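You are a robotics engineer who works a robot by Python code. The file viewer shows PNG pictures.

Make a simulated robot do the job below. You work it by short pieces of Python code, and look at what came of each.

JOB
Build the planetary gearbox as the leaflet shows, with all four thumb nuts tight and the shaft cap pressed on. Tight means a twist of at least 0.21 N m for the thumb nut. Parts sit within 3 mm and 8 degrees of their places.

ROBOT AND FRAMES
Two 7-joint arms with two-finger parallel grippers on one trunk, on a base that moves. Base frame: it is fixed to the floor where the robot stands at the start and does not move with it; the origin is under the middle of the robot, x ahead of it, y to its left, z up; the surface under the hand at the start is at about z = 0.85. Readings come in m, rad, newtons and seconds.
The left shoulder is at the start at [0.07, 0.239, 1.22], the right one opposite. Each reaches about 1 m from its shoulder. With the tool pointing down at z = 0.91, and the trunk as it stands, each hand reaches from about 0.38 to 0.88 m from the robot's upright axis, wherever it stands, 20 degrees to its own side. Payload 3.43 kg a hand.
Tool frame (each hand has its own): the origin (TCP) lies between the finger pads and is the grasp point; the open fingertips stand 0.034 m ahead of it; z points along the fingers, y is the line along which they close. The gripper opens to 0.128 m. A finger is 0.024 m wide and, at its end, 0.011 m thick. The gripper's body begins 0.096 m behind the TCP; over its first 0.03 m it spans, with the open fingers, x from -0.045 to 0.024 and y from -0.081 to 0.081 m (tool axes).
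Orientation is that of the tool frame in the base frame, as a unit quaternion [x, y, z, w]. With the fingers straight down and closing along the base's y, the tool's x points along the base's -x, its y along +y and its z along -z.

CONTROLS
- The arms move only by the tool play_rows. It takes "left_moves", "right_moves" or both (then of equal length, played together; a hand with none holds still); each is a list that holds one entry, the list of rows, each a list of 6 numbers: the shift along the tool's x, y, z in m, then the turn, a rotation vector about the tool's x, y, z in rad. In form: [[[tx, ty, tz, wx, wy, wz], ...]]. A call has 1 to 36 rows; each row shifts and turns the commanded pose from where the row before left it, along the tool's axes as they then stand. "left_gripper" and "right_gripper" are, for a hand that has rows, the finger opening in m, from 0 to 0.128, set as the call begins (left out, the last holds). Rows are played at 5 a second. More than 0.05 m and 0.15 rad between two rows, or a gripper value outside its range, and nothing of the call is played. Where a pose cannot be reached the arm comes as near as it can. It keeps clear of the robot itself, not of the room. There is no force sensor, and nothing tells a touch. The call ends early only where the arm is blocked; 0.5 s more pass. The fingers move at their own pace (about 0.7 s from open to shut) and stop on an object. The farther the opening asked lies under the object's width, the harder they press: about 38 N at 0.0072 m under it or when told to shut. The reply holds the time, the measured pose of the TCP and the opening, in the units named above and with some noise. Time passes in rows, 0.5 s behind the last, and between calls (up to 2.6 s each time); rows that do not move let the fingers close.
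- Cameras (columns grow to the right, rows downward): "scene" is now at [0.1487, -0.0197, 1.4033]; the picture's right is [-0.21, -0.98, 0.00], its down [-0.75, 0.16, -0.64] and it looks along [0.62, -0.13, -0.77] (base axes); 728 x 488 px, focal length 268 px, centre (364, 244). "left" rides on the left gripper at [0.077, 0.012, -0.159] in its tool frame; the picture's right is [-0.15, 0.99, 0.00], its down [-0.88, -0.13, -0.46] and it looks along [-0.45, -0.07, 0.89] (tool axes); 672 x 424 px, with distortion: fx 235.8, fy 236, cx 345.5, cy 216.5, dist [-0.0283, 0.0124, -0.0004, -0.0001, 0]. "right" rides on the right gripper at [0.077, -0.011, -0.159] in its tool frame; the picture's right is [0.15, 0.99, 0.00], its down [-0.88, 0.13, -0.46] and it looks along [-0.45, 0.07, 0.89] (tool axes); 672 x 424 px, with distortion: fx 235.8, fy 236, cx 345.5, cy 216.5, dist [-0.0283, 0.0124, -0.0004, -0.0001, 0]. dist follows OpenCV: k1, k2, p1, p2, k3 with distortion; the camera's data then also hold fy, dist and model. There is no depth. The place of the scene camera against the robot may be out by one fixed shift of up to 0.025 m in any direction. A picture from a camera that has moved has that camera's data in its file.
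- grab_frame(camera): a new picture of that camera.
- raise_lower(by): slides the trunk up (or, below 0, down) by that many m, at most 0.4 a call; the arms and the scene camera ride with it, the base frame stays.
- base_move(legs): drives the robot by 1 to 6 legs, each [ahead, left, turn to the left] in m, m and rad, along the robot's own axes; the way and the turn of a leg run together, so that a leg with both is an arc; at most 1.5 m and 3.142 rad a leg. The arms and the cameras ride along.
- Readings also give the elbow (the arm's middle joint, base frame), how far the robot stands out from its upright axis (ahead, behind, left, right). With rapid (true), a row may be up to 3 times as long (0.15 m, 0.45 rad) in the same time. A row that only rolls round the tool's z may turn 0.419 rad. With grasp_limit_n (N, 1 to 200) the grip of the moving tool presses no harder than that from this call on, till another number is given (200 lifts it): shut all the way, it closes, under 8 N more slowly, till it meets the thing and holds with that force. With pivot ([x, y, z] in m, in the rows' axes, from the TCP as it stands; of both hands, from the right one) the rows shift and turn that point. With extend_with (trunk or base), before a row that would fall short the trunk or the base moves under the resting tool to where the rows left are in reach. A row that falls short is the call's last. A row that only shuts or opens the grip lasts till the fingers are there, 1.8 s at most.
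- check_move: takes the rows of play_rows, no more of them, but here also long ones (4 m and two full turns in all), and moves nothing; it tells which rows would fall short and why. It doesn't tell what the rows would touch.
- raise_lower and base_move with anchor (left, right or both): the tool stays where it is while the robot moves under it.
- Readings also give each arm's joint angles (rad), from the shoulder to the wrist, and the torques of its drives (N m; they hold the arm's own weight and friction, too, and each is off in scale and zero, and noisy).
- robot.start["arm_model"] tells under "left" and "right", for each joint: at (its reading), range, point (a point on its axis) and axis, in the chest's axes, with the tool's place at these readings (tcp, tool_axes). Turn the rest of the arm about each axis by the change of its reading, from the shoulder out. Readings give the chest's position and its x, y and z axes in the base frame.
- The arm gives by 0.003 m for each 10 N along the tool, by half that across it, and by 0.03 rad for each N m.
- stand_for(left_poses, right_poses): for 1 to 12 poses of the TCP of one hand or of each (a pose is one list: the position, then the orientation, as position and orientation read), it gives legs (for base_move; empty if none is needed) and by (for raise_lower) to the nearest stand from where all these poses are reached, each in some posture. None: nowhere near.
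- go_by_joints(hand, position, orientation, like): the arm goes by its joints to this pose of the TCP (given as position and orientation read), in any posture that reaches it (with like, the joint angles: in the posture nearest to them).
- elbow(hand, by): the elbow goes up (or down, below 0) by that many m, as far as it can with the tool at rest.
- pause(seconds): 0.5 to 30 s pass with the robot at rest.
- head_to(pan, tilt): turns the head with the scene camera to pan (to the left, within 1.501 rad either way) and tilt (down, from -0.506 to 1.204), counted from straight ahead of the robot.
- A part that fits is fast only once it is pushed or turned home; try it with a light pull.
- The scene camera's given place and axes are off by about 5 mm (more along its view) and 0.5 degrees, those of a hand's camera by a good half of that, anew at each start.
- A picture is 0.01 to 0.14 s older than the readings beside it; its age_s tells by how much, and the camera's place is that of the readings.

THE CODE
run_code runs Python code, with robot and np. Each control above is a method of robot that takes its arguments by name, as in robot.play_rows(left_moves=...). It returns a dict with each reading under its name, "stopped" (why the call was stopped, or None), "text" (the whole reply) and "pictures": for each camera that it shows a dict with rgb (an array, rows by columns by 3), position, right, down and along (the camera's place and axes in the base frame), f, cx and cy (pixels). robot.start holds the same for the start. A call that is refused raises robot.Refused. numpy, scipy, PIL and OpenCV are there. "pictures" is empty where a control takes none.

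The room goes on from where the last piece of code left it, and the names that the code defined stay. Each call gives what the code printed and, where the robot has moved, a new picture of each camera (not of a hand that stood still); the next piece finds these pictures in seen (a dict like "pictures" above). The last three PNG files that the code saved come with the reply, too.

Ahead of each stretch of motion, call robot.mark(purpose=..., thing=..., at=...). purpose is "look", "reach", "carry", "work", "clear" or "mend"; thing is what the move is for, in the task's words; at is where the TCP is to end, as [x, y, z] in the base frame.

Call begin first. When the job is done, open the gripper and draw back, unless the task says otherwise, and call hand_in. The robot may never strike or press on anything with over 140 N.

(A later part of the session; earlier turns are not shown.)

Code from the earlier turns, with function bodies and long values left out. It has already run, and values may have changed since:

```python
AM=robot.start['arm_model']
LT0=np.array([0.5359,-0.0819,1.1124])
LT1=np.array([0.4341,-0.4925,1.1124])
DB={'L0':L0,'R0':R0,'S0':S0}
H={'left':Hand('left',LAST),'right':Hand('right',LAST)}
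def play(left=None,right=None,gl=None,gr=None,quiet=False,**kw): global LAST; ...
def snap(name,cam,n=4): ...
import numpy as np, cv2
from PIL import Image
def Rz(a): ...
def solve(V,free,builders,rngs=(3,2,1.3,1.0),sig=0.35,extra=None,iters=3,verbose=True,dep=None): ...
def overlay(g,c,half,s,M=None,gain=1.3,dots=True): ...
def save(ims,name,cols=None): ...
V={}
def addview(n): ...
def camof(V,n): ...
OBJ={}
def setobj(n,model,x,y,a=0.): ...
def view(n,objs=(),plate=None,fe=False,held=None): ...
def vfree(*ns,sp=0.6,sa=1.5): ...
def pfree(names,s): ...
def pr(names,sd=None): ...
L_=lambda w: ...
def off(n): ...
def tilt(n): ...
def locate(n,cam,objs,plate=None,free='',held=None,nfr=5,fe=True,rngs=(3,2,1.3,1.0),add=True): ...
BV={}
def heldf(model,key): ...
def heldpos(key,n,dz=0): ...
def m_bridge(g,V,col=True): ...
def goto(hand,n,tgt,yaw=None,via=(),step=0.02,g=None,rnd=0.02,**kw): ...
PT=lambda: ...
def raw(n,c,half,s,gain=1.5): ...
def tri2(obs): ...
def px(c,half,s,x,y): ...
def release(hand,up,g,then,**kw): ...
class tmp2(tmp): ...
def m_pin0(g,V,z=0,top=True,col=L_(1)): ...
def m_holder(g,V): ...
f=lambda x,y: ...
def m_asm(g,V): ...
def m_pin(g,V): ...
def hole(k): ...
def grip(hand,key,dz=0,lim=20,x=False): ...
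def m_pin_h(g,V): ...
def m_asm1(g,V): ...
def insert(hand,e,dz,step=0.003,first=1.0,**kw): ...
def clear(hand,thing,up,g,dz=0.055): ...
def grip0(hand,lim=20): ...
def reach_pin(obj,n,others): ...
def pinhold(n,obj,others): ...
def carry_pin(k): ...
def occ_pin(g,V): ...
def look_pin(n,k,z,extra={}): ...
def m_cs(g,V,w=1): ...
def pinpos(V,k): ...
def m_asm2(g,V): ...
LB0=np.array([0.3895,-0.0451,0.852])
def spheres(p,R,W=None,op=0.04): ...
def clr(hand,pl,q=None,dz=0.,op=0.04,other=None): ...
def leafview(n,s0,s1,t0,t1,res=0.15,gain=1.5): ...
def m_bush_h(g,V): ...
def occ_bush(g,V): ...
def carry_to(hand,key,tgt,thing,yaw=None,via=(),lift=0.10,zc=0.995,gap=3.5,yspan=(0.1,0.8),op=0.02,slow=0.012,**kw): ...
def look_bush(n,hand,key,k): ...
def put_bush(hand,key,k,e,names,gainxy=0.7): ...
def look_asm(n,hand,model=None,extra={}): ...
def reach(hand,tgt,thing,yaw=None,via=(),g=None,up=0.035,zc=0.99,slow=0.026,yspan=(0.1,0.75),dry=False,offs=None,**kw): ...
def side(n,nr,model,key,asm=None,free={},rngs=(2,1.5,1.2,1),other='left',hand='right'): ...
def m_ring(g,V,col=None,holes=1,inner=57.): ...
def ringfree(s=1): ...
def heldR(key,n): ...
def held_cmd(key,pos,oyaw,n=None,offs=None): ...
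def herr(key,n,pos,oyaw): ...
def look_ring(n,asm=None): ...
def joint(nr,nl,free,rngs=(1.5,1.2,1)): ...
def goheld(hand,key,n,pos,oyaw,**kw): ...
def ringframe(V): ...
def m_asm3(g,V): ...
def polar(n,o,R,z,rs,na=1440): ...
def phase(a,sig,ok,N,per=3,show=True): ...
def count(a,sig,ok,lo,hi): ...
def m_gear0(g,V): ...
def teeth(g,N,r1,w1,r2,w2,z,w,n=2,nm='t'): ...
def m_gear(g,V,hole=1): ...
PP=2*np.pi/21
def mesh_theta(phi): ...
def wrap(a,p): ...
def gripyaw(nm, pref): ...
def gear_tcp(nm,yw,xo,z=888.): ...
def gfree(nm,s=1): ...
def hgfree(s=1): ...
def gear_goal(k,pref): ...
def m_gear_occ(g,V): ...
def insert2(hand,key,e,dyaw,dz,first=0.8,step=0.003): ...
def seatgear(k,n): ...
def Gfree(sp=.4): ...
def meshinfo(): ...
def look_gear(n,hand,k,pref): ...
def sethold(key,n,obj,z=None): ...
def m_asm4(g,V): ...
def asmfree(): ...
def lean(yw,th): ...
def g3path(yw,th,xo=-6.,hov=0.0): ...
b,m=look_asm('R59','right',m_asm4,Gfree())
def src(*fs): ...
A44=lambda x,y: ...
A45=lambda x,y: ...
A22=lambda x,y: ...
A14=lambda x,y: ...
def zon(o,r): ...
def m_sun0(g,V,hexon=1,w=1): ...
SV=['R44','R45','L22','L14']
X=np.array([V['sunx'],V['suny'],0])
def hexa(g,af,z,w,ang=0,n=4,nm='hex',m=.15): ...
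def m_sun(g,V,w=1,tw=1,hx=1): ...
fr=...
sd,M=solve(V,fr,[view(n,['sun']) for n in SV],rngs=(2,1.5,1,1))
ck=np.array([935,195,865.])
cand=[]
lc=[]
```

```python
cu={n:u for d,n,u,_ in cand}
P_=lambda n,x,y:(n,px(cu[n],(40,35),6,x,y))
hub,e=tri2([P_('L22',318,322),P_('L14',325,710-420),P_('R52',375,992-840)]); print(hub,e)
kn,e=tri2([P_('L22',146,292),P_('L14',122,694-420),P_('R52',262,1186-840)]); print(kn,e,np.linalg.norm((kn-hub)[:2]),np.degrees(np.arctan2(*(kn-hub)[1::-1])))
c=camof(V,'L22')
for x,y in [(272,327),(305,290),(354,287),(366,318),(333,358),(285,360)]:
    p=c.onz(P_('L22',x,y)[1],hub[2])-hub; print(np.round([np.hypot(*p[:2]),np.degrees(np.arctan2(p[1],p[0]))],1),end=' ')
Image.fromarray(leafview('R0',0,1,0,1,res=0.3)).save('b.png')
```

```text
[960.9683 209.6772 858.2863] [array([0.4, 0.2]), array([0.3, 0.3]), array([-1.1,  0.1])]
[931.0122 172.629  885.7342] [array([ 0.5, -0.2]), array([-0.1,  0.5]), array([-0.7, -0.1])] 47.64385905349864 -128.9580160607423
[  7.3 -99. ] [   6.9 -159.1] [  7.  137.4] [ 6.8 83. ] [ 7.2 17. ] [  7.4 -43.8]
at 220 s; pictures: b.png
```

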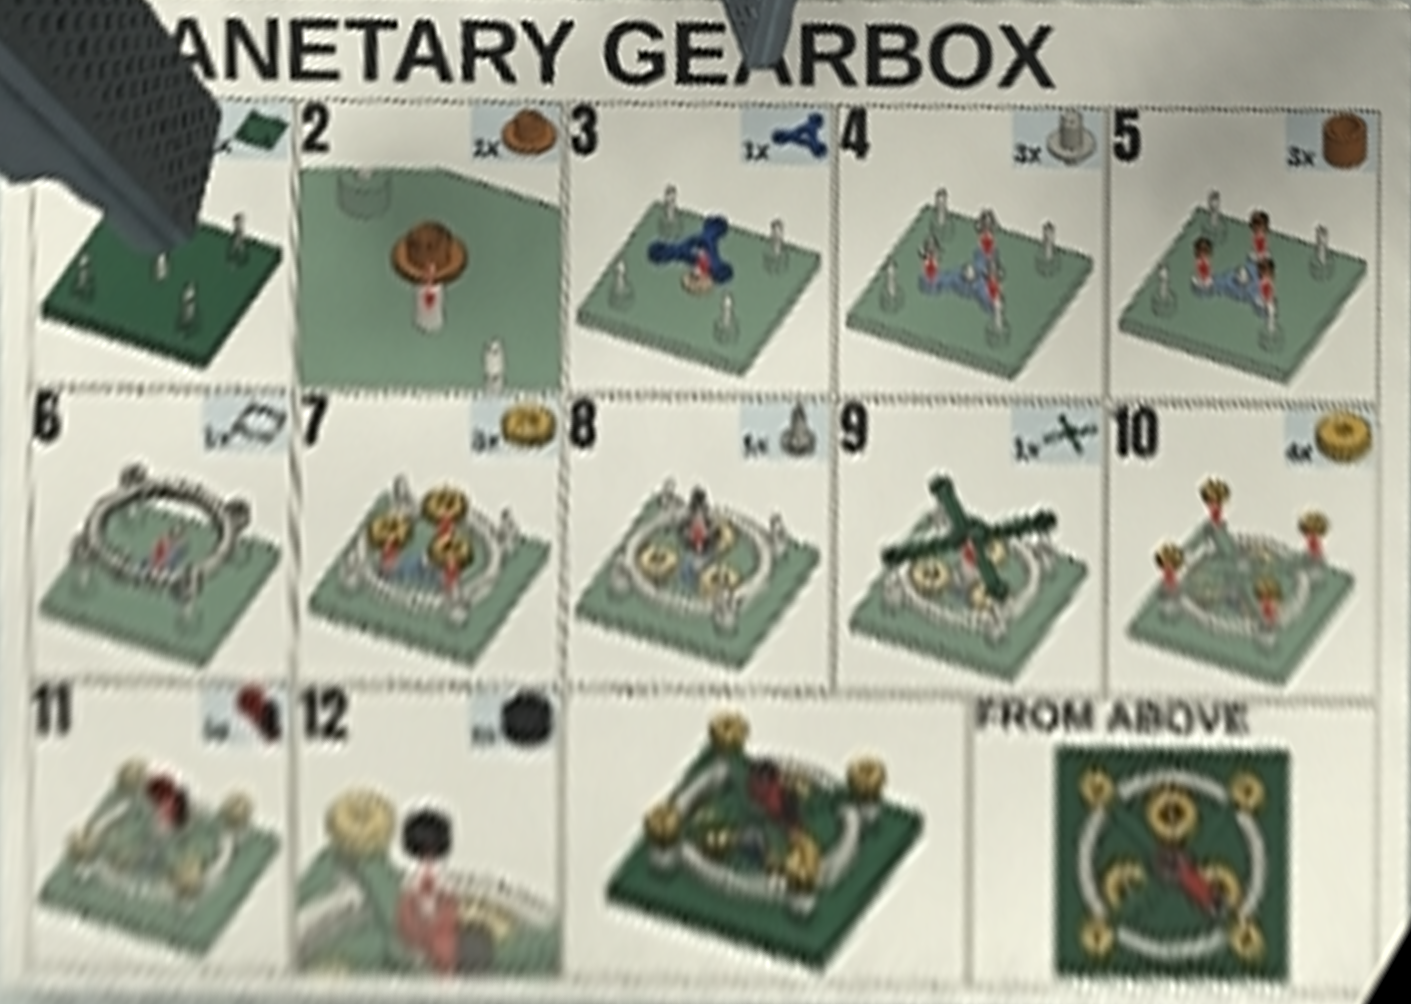

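```python
PS=2*np.pi/18
def sun_mesh(show=True):
    out=[]
    for k in range(3):
        P=pinpos(V,k)+[V['G%dx'%k],V['G%dy'%k],0]; phi=np.arctan2(P[1]-V['Py'],P[0]-V['Px']); dp=wrap(V['G%da'%k]*1e-3-phi-np.pi,PP)
        out.append(wrap(phi-21/18*dp+np.pi/18,PS))
    out=np.array(out); m=out[0]+wrap(out-out[0],PS).mean()
    if show: print('sun tooth angles',np.round(np.degrees(out),2),'mean %.2f'%np.degrees(m))
    return m
meshinfo(); m_=sun_mesh(); print('flat normals possible',[round(np.degrees(m_)+20*k,1) for k in range(-10,-6)])
print(AM['right']['range'])
for yw in (-0.6,-0.3):
    pl=reach('right',[V['sunx'],V['suny'],906],'sun shaft',yaw=yw,g=0.042,up=0.03,zc=1.0,slow=0.03,dry=True,tilt=np.eye(3))
```

```text
planet 1 phi -26.1 r 38.52 mesh err mm 0.31
planet 2 phi 92.2 r 39.00 mesh err mm 0.17
planet 0 phi -148.1 r 38.29 mesh err mm -0.34
sun tooth angles [-8.59 -1.07 -7.46] mean -5.71
flat normals possible [np.float64(-205.7), np.float64(-185.7), np.float64(-165.7), np.float64(-145.7)]
[[-1.15192, 2.96706], [-0.40143, 2.56563], [-2.56563, 2.56563], [0.03491, 2.51327], [-2.86234, 2.86234], [-2.00713, 2.00713], [-3.00197, 3.00197]]
right rows 34 {'leaf': (0.067, 'arm2', 33), 'wall': (0.012, 'body', 25), 'rwall': (0.469, 'arm2', 20), 'other': (0.117, 'cam', 0)} q [ 1.38  0.27 -1.68  1.03 -1.65  1.34 -1.81] margin [1.45 0.33 0.87 0.61 1.21 0.45 1.19]
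right rows 39 {'leaf': (0.067, 'arm2', 38), 'wall': (0.017, 'wrist', 29), 'rwall': (0.469, 'arm2', 23), 'other': (0.117, 'cam', 0)} q [ 1.38  0.27 -1.68  1.03 -1.65  1.34 -2.11] margin [1.45 0.33 0.86 0.61 1.21 0.45 0.89]
at 220 s; pictures: none, as the robot has not moved
```

```python
snap('R60','right',8); addview('R60'); snap('L44','left',8); addview('L44')
for n in ('R60','L44'): BV[n]=view(n,['n1'],m_asm4,False)
fr={**vfree('R60','L44',sp=.8,sa=1.8),'csa':(V['csa'],30),**pfree('csx csy',.3),**Gfree(.8)}
sd,M=solve(V,fr,[BV['R60'],BV['L44']],rngs=(2.5,1.5,1.2,1)); pr([k for k in fr if k[0] in 'Gc'],sd); pr('q0x q0y q1x q1y q2x q2y Px Py rsx rsy')
meshinfo(); sun_mesh()
C=np.array([V['Px'],V['Py'],892.])
save([overlay(BV['R60'](V),camof(V,'R60').proj(C)[0],(110,95),6,M[0])],'a.png'); save([overlay(BV['L44'](V),camof(V,'L44').proj(C)[0],(70,65),9,M[1])],'b.png')
```

```text
fit n [607, 671] rms [0.22, 0.35]
csa=-2568.84(1.97) csx=539.09(0.08) csy=216.80(0.08) G1x=-0.14(0.10) G1y=-0.02(0.12) G1a=-227.63(2.27) G2x=0.13(0.12) G2y=-0.96(0.10) G2a=-1078.00(2.18) G0x=0.07(0.11) G0y=0.14(0.12) G0a=-5281.62(2.49)
q0x=0.00 q0y=0.00 q1x=0.00 q1y=0.00 q2x=0.00 q2y=0.00 Px=539.03 Py=215.84 rsx=538.83 rsy=216.03
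planet 1 phi -26.1 r 38.51 mesh err mm 0.30
planet 2 phi 92.3 r 38.99 mesh err mm 0.18
planet 0 phi -148.1 r 38.30 mesh err mm -0.35
sun tooth angles [-8.62 -1.08 -7.45] mean -5.72
at 220 s; pictures: a.png, b.png
```

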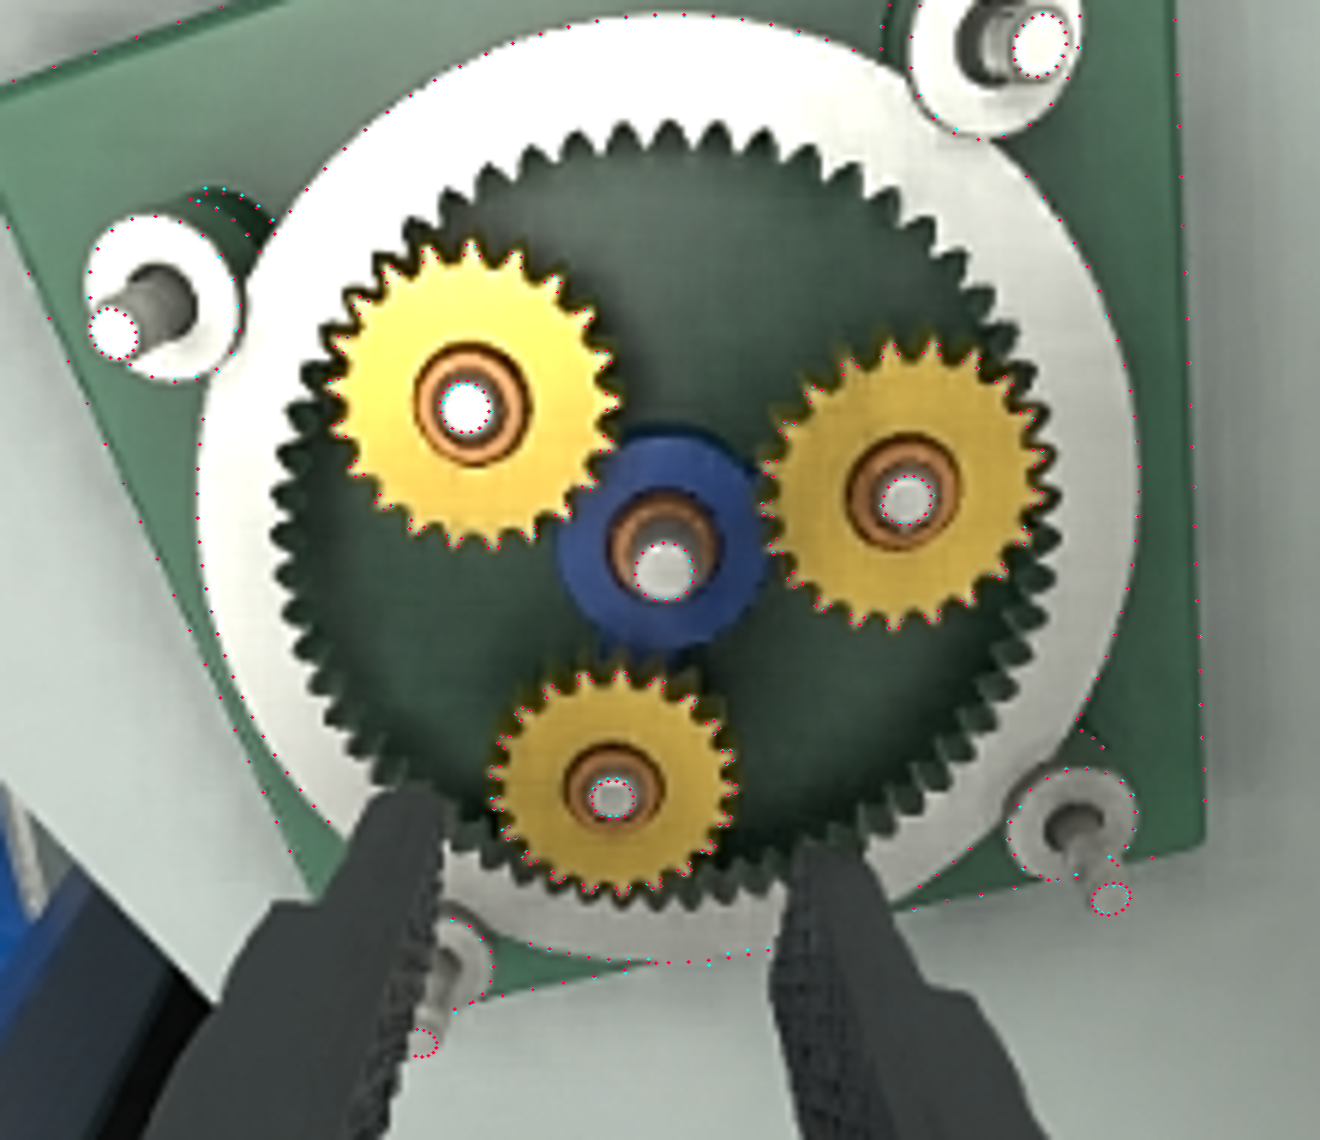

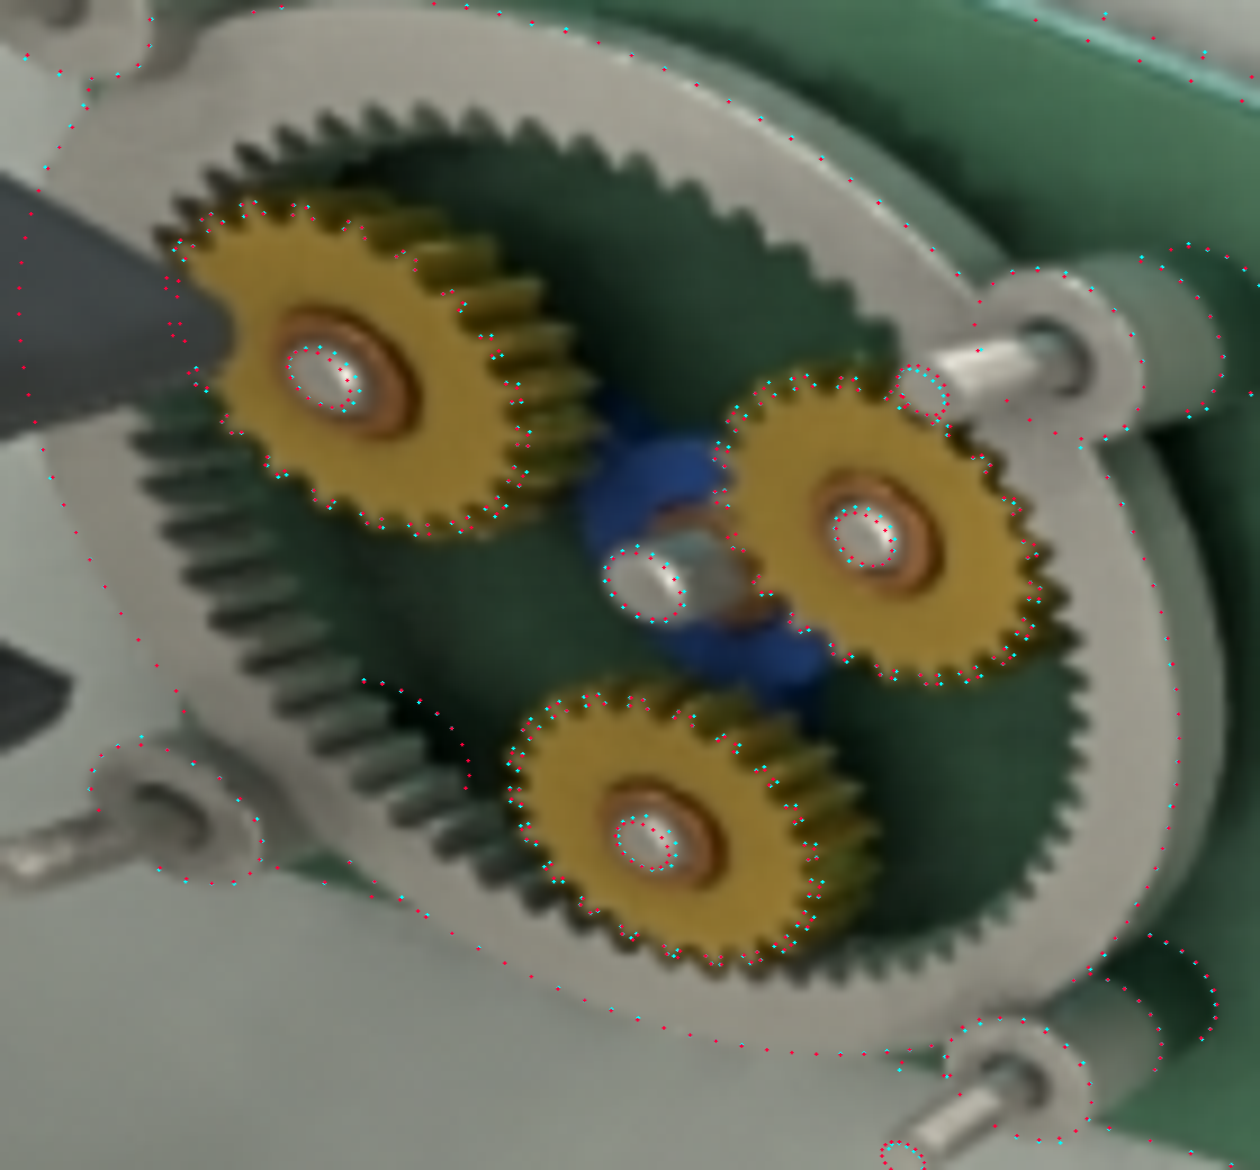

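```python
pr('gw1 gw2 sw1 sw2')
from scipy.spatial import cKDTree
def inv_half(r,N,thin):
    rp=N; rb=rp*np.cos(np.radians(20)); inv=lambda a:np.tan(a)-a; rr=np.maximum(r,rb)
    return (np.pi/2-thin/2)/rp+inv(np.radians(20))-inv(np.arccos(rb/rr))
def outline(N,thin,add=2.,n=14):
    r=np.linspace(N-2.5,N+add,n); h=inv_half(r,N,thin); pts=[]
    one=np.r_[np.c_[r,-h],np.c_[np.full(4,r[-1]),np.linspace(-h[-1],h[-1],4)],np.c_[r,h]]
    for k in range(N): a=one[:,1]+k*2*np.pi/N; pts.append(np.c_[one[:,0]*np.cos(a),one[:,0]*np.sin(a)])
    return np.concatenate(pts)
print([round(float(inv_half(r,21,0)*r),2) for r in (19.4,22)],[round(float(inv_half(r,18,0)*r),2) for r in (16.3,19)])
def sdist(Q,N,thin,add=2.):
    r=np.hypot(Q[:,0],Q[:,1]); a=np.abs(wrap(np.arctan2(Q[:,1],Q[:,0]),2*np.pi/N)); fl=(a-inv_half(np.minimum(r,N+add),N,thin))*r*.94
    return np.minimum(np.maximum(fl,r-N-add),r-(N-2.5))
def room(dx,dy,th,thin=.7):
    S=outline(18,thin)@Rz(th)[:2,:2].T+[V['Px']+dx,V['Py']+dy]; out=[]
    for k in range(3):
        P=(pinpos(V,k)+[V['G%dx'%k],V['G%dy'%k],0])[:2]; Q=(S-P)@Rz(V['G%da'%k]*1e-3)[:2,:2]; out.append(sdist(Q,21,thin).min())
    return np.array(out)
res_=[]
for dx in np.arange(-.6,1.3,.2):
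    for dy in np.arange(-.4,1.9,.2):
        for th in np.arange(-8,-3.4,.5): res_.append((room(dx,dy,np.radians(th)).min(),dx,dy,th))
res_.sort(reverse=True); print(np.round(res_[:8],2)); print(room(0,0,np.radians(-5.7)))
```

```text
gw1=1.34 gw2=0.59 sw1=1.26 sw2=0.56
[1.74, 1.2] [1.67, 1.21]
[[-0.1   0.2   0.6  -5.  ]
 [-0.14  0.4   0.6  -5.  ]
 [-0.16  0.4   0.6  -5.5 ]
 [-0.18  0.2   0.6  -5.5 ]
 [-0.21  0.    0.6  -5.5 ]
 [-0.25  0.    0.6  -5.  ]
 [-0.25  0.6   0.6  -5.  ]
 [-0.25  0.2   0.6  -4.5 ]]
[-0.4442 -0.8415  0.1329]
at 220 s; pictures: none, as the robot has not moved
```

```python
r=reach('right',[V['sunx'],V['suny'],906],'sun shaft',yaw=-0.3,g=0.042,up=0.03,zc=1.0,slow=0.03,tilt=np.eye(3),astep=0.2)
b,m,sd=locate('R61','right',['sun'],None,{},None)
pr('sunx suny suna'); sethold('hs','R61','sun')
save([overlay(b(V),camof(V,'R61').proj([V['sunx'],V['suny'],870])[0],(70,60),8,m)],'a.png')
```

```text
right rows 27 {'leaf': (0.067, 'arm2', 26), 'wall': (0.017, 'wrist', 19), 'rwall': (0.469, 'arm2', 15), 'other': (0.117, 'cam', 0)} q [ 1.38  0.27 -1.68  1.03 -1.65  1.34 -2.11] margin [1.45 0.33 0.88 0.61 1.21 0.45 0.89]
Traceback (most recent call last):
  File "code107", line 1, in <module>
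    r=reach('right',[V['sunx'],V['suny'],906],'sun shaft',yaw=-0.3,g=0.042,up=0.03,zc=1.0,slow=0.03,tilt=np.eye(3),astep=0.2)
  File "code59", line 12, in reach
    robot.mark(purpose='reach',thing=thing,at=list(t)); return play(**{hand:pl,'g'+hand[0]:g})
                                                               ~~~~^^^^^^^^^^^^^^^^^^^^^^^^^^^
  File "code9", line 57, in play
    r=robot.play_rows(**a); LAST=r
Refused: row 5 steps farther than a row can; nothing moved
at 220 s; pictures: scene
```

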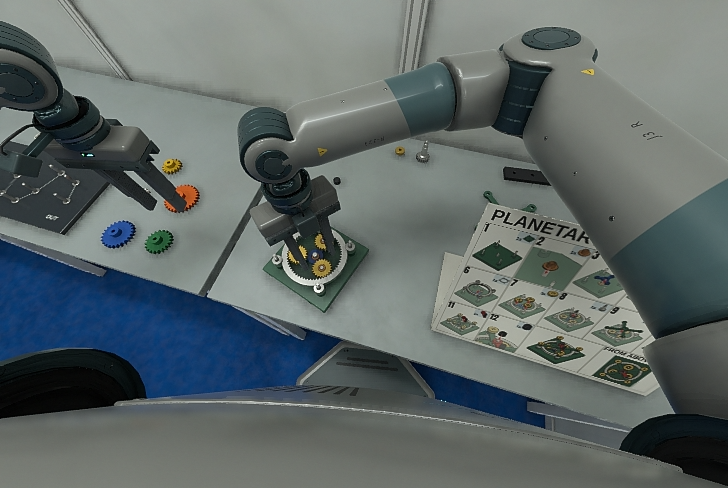

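```python
r=reach('right',[V['sunx'],V['suny'],906],'sun shaft',yaw=-0.3,g=0.042,up=0.03,zc=1.0,slow=0.03,tilt=np.eye(3),astep=0.14,yspan=(0.03,0.78))
b,m,sd=locate('R61','right',['sun'],None,{},None)
pr('sunx suny suna'); sethold('hs','R61','sun')
save([overlay(b(V),camof(V,'R61').proj([V['sunx'],V['suny'],870])[0],(70,60),8,m)],'a.png')
```

```text
right rows 32 {'leaf': (0.067, 'arm2', 31), 'wall': (0.017, 'wrist', 23), 'rwall': (0.469, 'arm2', 19), 'other': (0.117, 'cam', 0)} q [ 1.38  0.27 -1.68  1.03 -1.65  1.34 -2.11] margin [1.45 0.33 0.87 0.61 1.21 0.45 0.89]
r t227.3 cmd [ 0.882  -0.0542  0.904 ] yaw -0.300 err [-0.6 -0.6  1.2] [-5.  7.  1.] op 0.0418 q [ 1.38  0.27 -1.66  1.06 -1.66  1.36 -2.09] elb [ 0.62 -0.26  1.22] ch 1.299
fit n [200] rms [0.35]
R61 off [-0.63 -1.11  1.47] tilt [-5.3  4.3  1. ] at [881.41 -55.36 905.47]
sunx=881.34 suny=-53.25 suna=-98.28
hs [ 0.5475  2.3473 55.593 ] tilt in hand [ 6.3 -2.5]
at 227 s; pictures: scene, right, a.png
```

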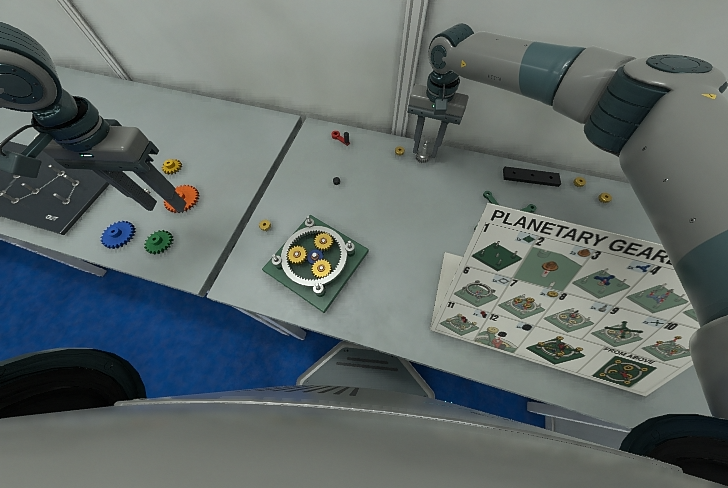

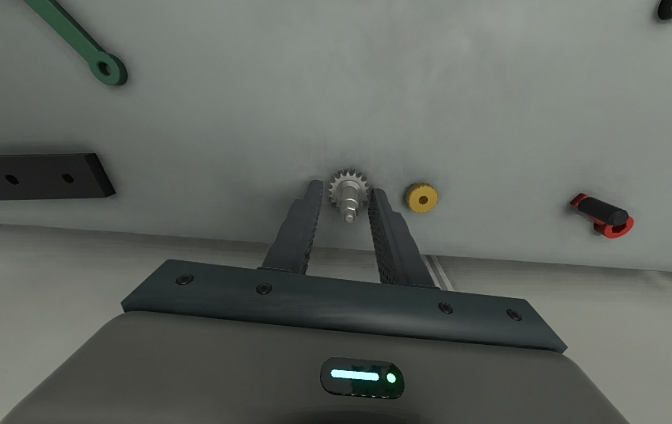

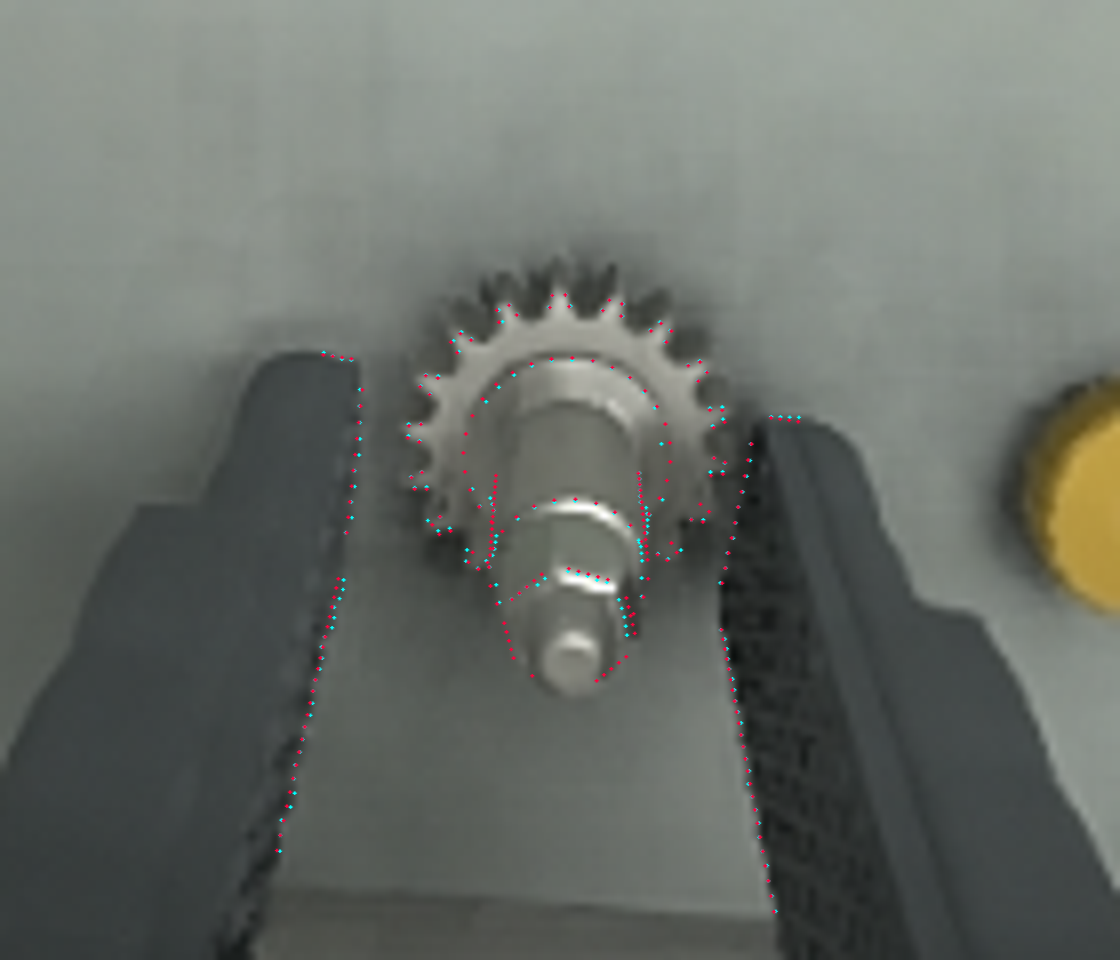

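```python
V['hsy']=1.2
grip(hand='right',key='hs',lim=20)
hs=heldf(m_sun,'hs')
def hsfree(s=1): return {**pfree('hsx',s),'hsy':(0,.3),'hsa':(V['hsa'],30*s),'hsq':(V['hsq'],8*s),'hsp':(0,3)}
b,m,sd=locate('R62','right',['n2'],None,hsfree(),hs,fe=False); pr('hsx hsy hsz hsa hsp hsq',sd); print(heldpos('hs','R62'))
save([overlay(b(V),camof(V,'R62').proj([V['sunx'],V['suny'],870])[0],(70,60),8,m)],'a.png')
```

```text
r t228.8 cmd [ 0.8824 -0.0531  0.904 ] yaw -0.300 err [-1.  -1.3  1.7] [-2.  2.  1.] op 0.0155 q [ 1.38  0.27 -1.66  1.06 -1.67  1.36 -2.08] elb [ 0.62 -0.26  1.22] ch 1.299
fit n [129] rms [0.27]
R62 off [-0.05 -1.76  1.24] tilt [-2.8  0.8  0.7] at [882.35 -54.86 905.24]
hsx=0.90(0.16) hsy=0.16(0.12) hsz=55.59 hsa=203.94(7.53) hsp=-0.99(2.65) hsq=5.61(3.81)
[881.4927 -54.5989 849.6445]
at 229 s; pictures: scene, right, a.png
```

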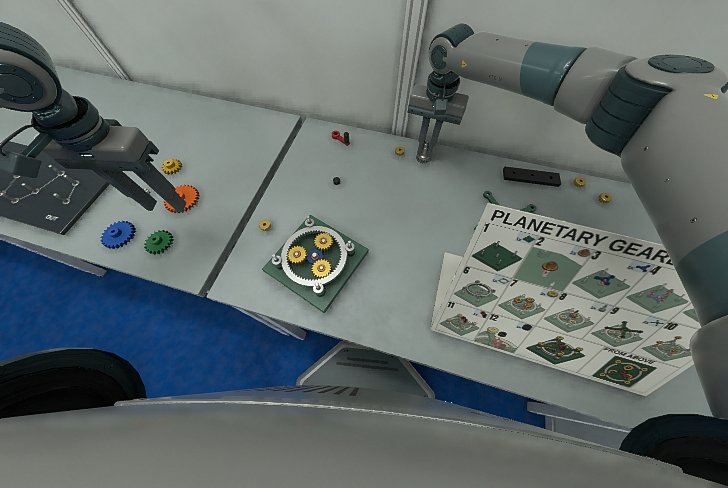

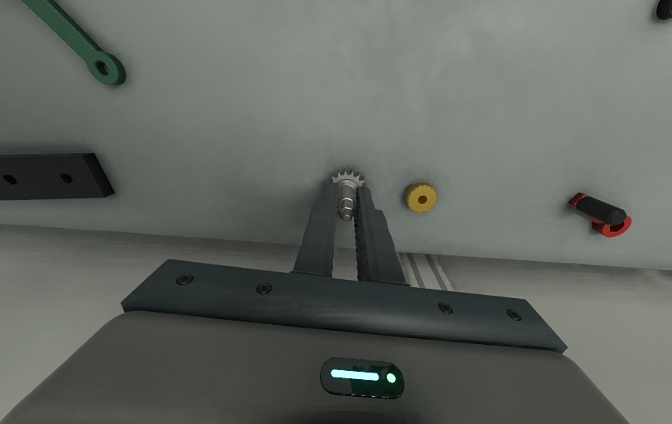

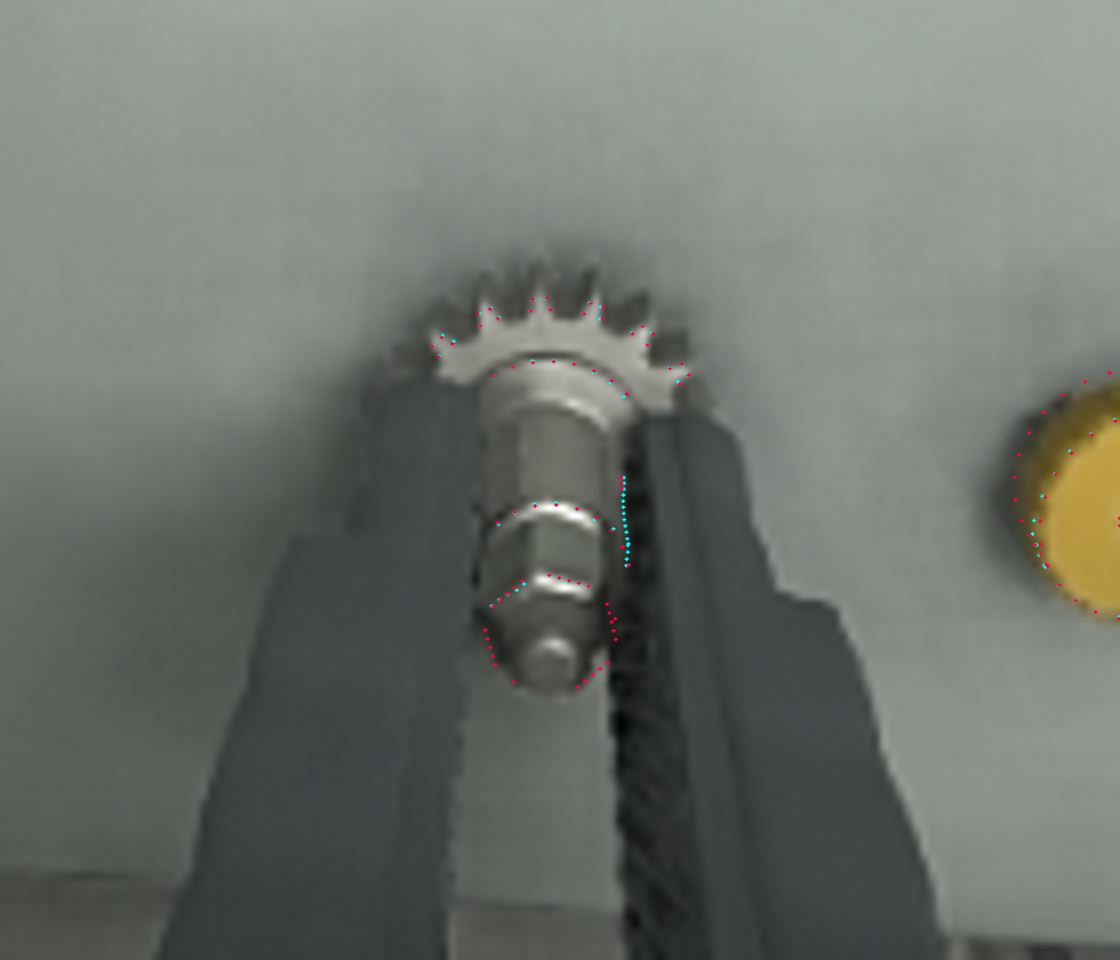

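```python
V['hsp']=0.; V['hsq']=2.; V['hsy']=0.1
SOY=np.radians(-25.2); yw=SOY-V['hsa']*1e-3; ST=np.array([V['Px']+.3,V['Py']+.6,893.3])
pl=carry_to('right','hs',ST,'sun shaft',yaw=yw,lift=0.115,zc=1.025,gap=4.0,slow=0.014)
r=play(right=pl)
b,m,sd=locate('R63','right',['n1'],m_asm4,{**hsfree(.5),**asmfree()},hs,fe=False,rngs=(2.5,1.5,1.2,1)); pr('hsx hsy hsz hsa hsp hsq',sd)
e,w=herr('hs','R63',ST,SOY)
bb,m2,sd=side('L45','R63',m_sun,'hs',m_asm4)
sd,M=joint('R63','L45',{**hsfree(.5),**pfree('hsz',.5),**asmfree()}); pr('hsx hsy hsz hsa hsp hsq',sd); e,w=herr('hs','R63',ST,SOY); print(np.round(off('R63')*1e3,2),tilt('R63')); sun_mesh()
save([overlay(b(V),camof(V,'R63').proj(ST)[0],(80,70),7,M[0])],'a.png'); save([overlay(bb(V),camof(V,'L45').proj(ST+[0,0,10])[0],(70,65),9,M[1])],'b.png')
```

```text
right rows 19 {'leaf': (0.068, 'arm2', 0), 'wall': (0.018, 'wrist', 0), 'rwall': (0.464, 'arm2', 5), 'other': (0.13, 'body', 14)} q [ 1.41 -0.07 -1.74  1.89 -1.78  1.48 -0.56] margin [1.44 0.33 0.83 0.59 1.09 0.47 0.92]
r t233.1 cmd [0.5407 0.2148 0.9509] yaw -0.644 err [-0.1 -0.2  2. ] [-4.  1. -1.] op 0.0154 q [ 1.43 -0.08 -1.74  1.9  -1.76  1.47 -0.55] elb [ 0.63 -0.11  1.23] ch 1.297
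fit n [589] rms [0.24]
R63 off [-0.48  0.08  3.28] tilt [-3.6  0.7 -0.2] at [540.2  214.9  954.18]
hsx=0.89(0.13) hsy=0.11(0.15) hsz=55.59 hsa=200.78(7.93) hsp=-1.35(2.57) hsq=-0.12(2.90)
err [-0.19  1.12 -5.28] rot mrad [ 4.8 -1.4  3.3]
fit n [619] rms [0.36]
fit n [590, 626] rms [0.25, 0.34]
hsx=0.77(0.13) hsy=0.11(0.13) hsz=56.22(0.18) hsa=196.79(6.08) hsp=-1.72(2.51) hsq=-0.03(2.69)
err [-0.3   1.17 -4.61] rot mrad [ 5.3 -1.5  7.4]
[-0.48  0.12  3.24] [-3.8897  0.513  -0.2235]
sun tooth angles [-8.8  -0.92 -6.93] mean -5.55
at 233 s; pictures: scene, right, a.png, b.png
```

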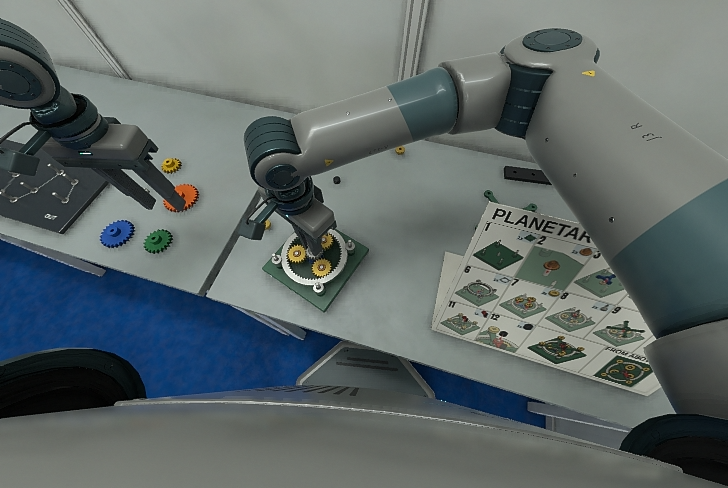

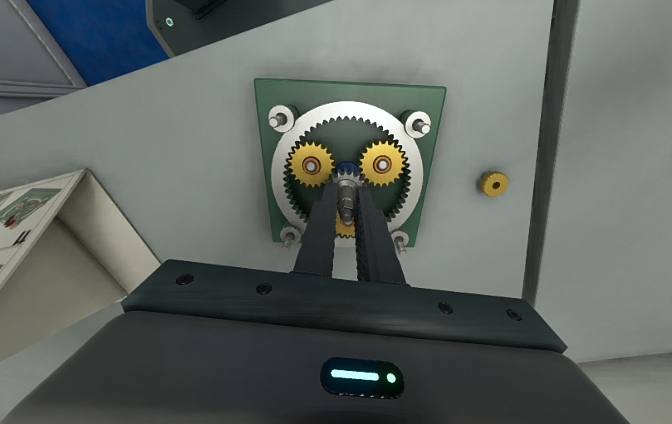

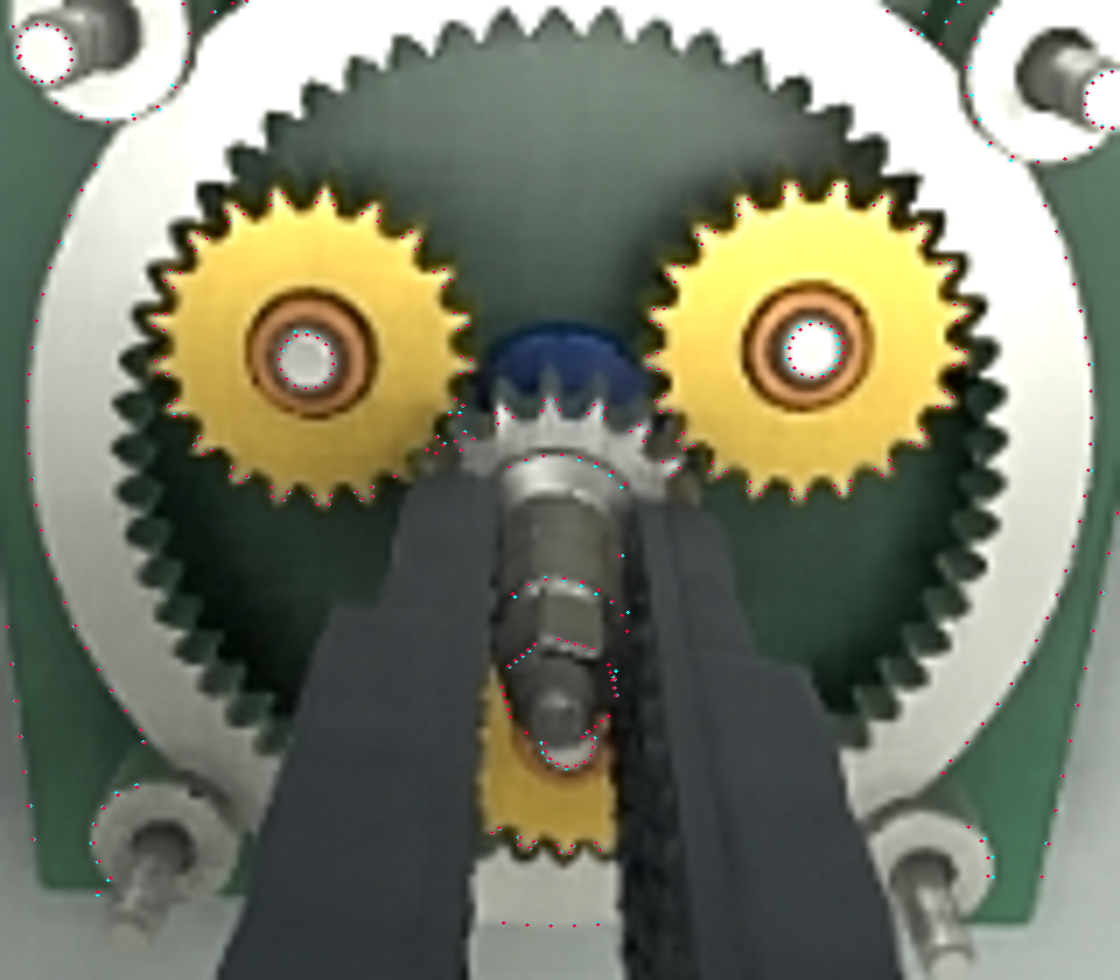

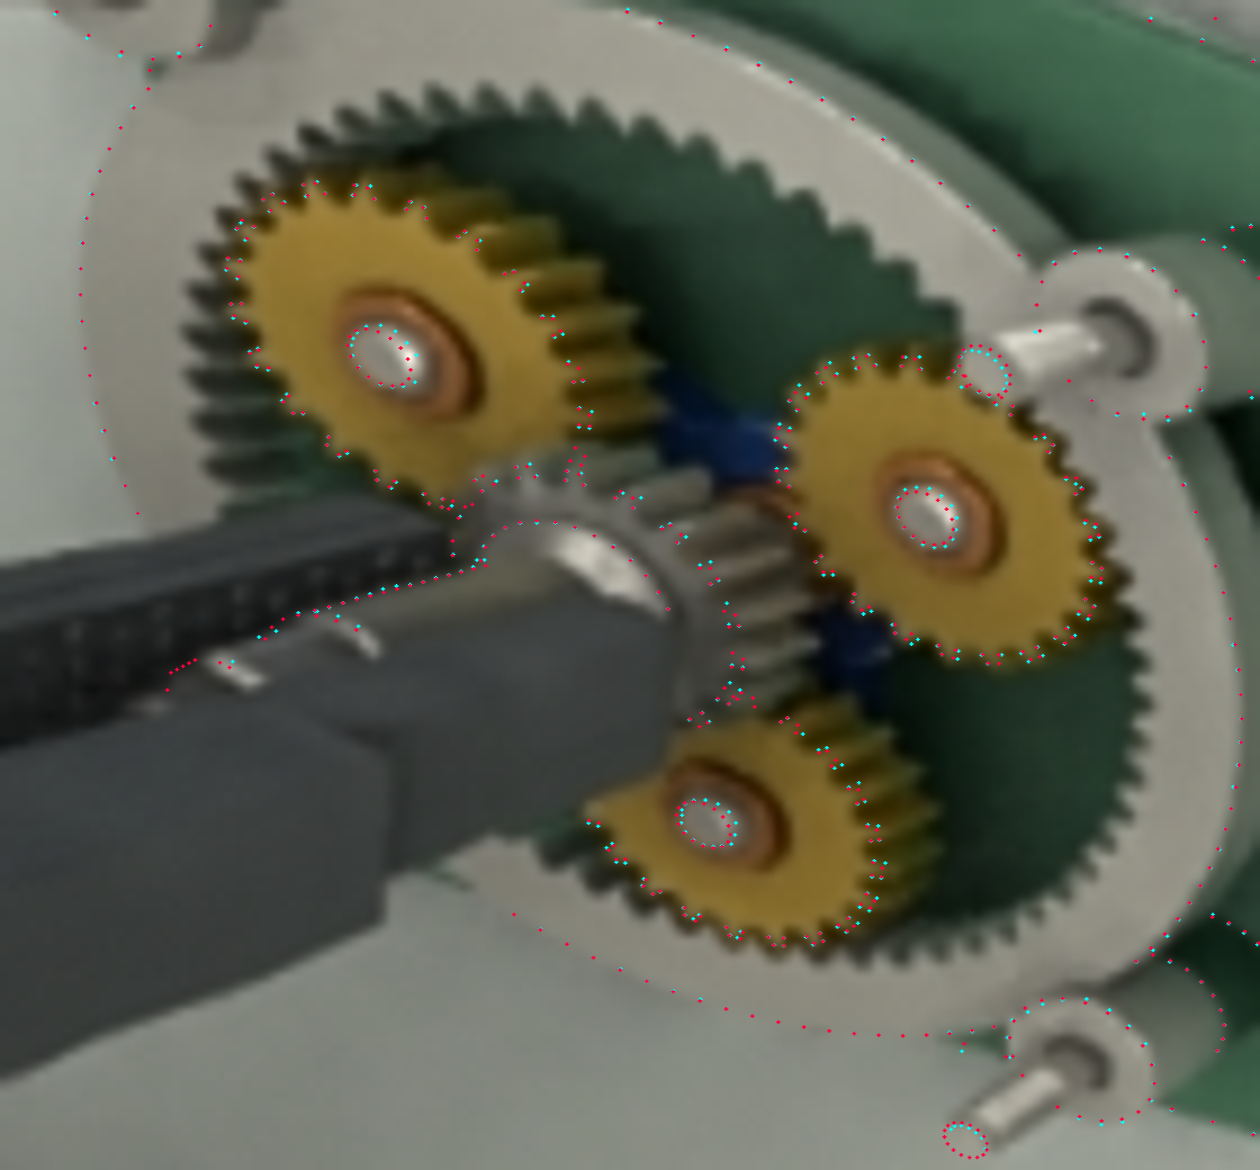

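```python
V['hsz']=55.8
robot.mark(purpose='carry',thing='sun shaft',at=list(H['right'].p+[0,0.001,-0.016]))
r=insert2('right','hs',[-0.25,0.95],0.003,9.5,first=1.5,step=0.0025)
b,m,sd=locate('R64','right',['n1'],m_asm4,{**hsfree(.5),**asmfree()},hs,fe=False,rngs=(2.5,1.5,1.2,1))
bb,m2,sd=side('L46','R64',m_sun,'hs',m_asm4)
sd,M=joint('R64','L46',{**hsfree(.5),**pfree('hsz',1),**asmfree()}); pr('hsx hsy hsz hsa hsp hsq',sd); e,w=herr('hs','R64',[V['Px'],V['Py'],882.5],SOY); print(np.round(off('R64')*1e3,2),tilt('R64')); sun_mesh(); meshinfo()
save([overlay(b(V),camof(V,'R64').proj(ST)[0],(80,70),7,M[0])],'a.png'); save([overlay(bb(V),camof(V,'L46').proj(ST+[0,0,10])[0],(70,65),9,M[1])],'b.png')
```

```text
r t234.4 cmd [0.5404 0.2158 0.9414] yaw -0.641 err [0.2 0.  3.4] [-4.  1. -4.] op 0.0154 q [ 1.41 -0.08 -1.75  1.9  -1.78  1.47 -0.55] elb [ 0.63 -0.11  1.23] ch 1.297
fit n [589] rms [0.26]
R64 off [-0.84 -0.19  3.51] tilt [-4.5  0.1 -2.8] at [539.6  215.58 944.9 ]
fit n [605] rms [0.36]
fit n [598, 614] rms [0.26, 0.34]
hsx=0.75(0.12) hsy=0.14(0.11) hsz=56.23(0.19) hsa=196.67(5.82) hsp=-0.85(2.59) hsq=-0.80(2.80)
err [-0.06 -0.07 -6.14] rot mrad [5.8 0.2 7.1]
[-0.84 -0.16  3.48] [-4.6595 -0.0707 -2.8302]
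sun tooth angles [-6.67 -4.2  -7.34] mean -6.07
planet 1 phi -26.7 r 38.66 mesh err mm 0.44
planet 2 phi 92.3 r 39.04 mesh err mm 0.24
planet 0 phi -147.7 r 38.47 mesh err mm -0.53
at 234 s; pictures: scene, right, a.png, b.png
```

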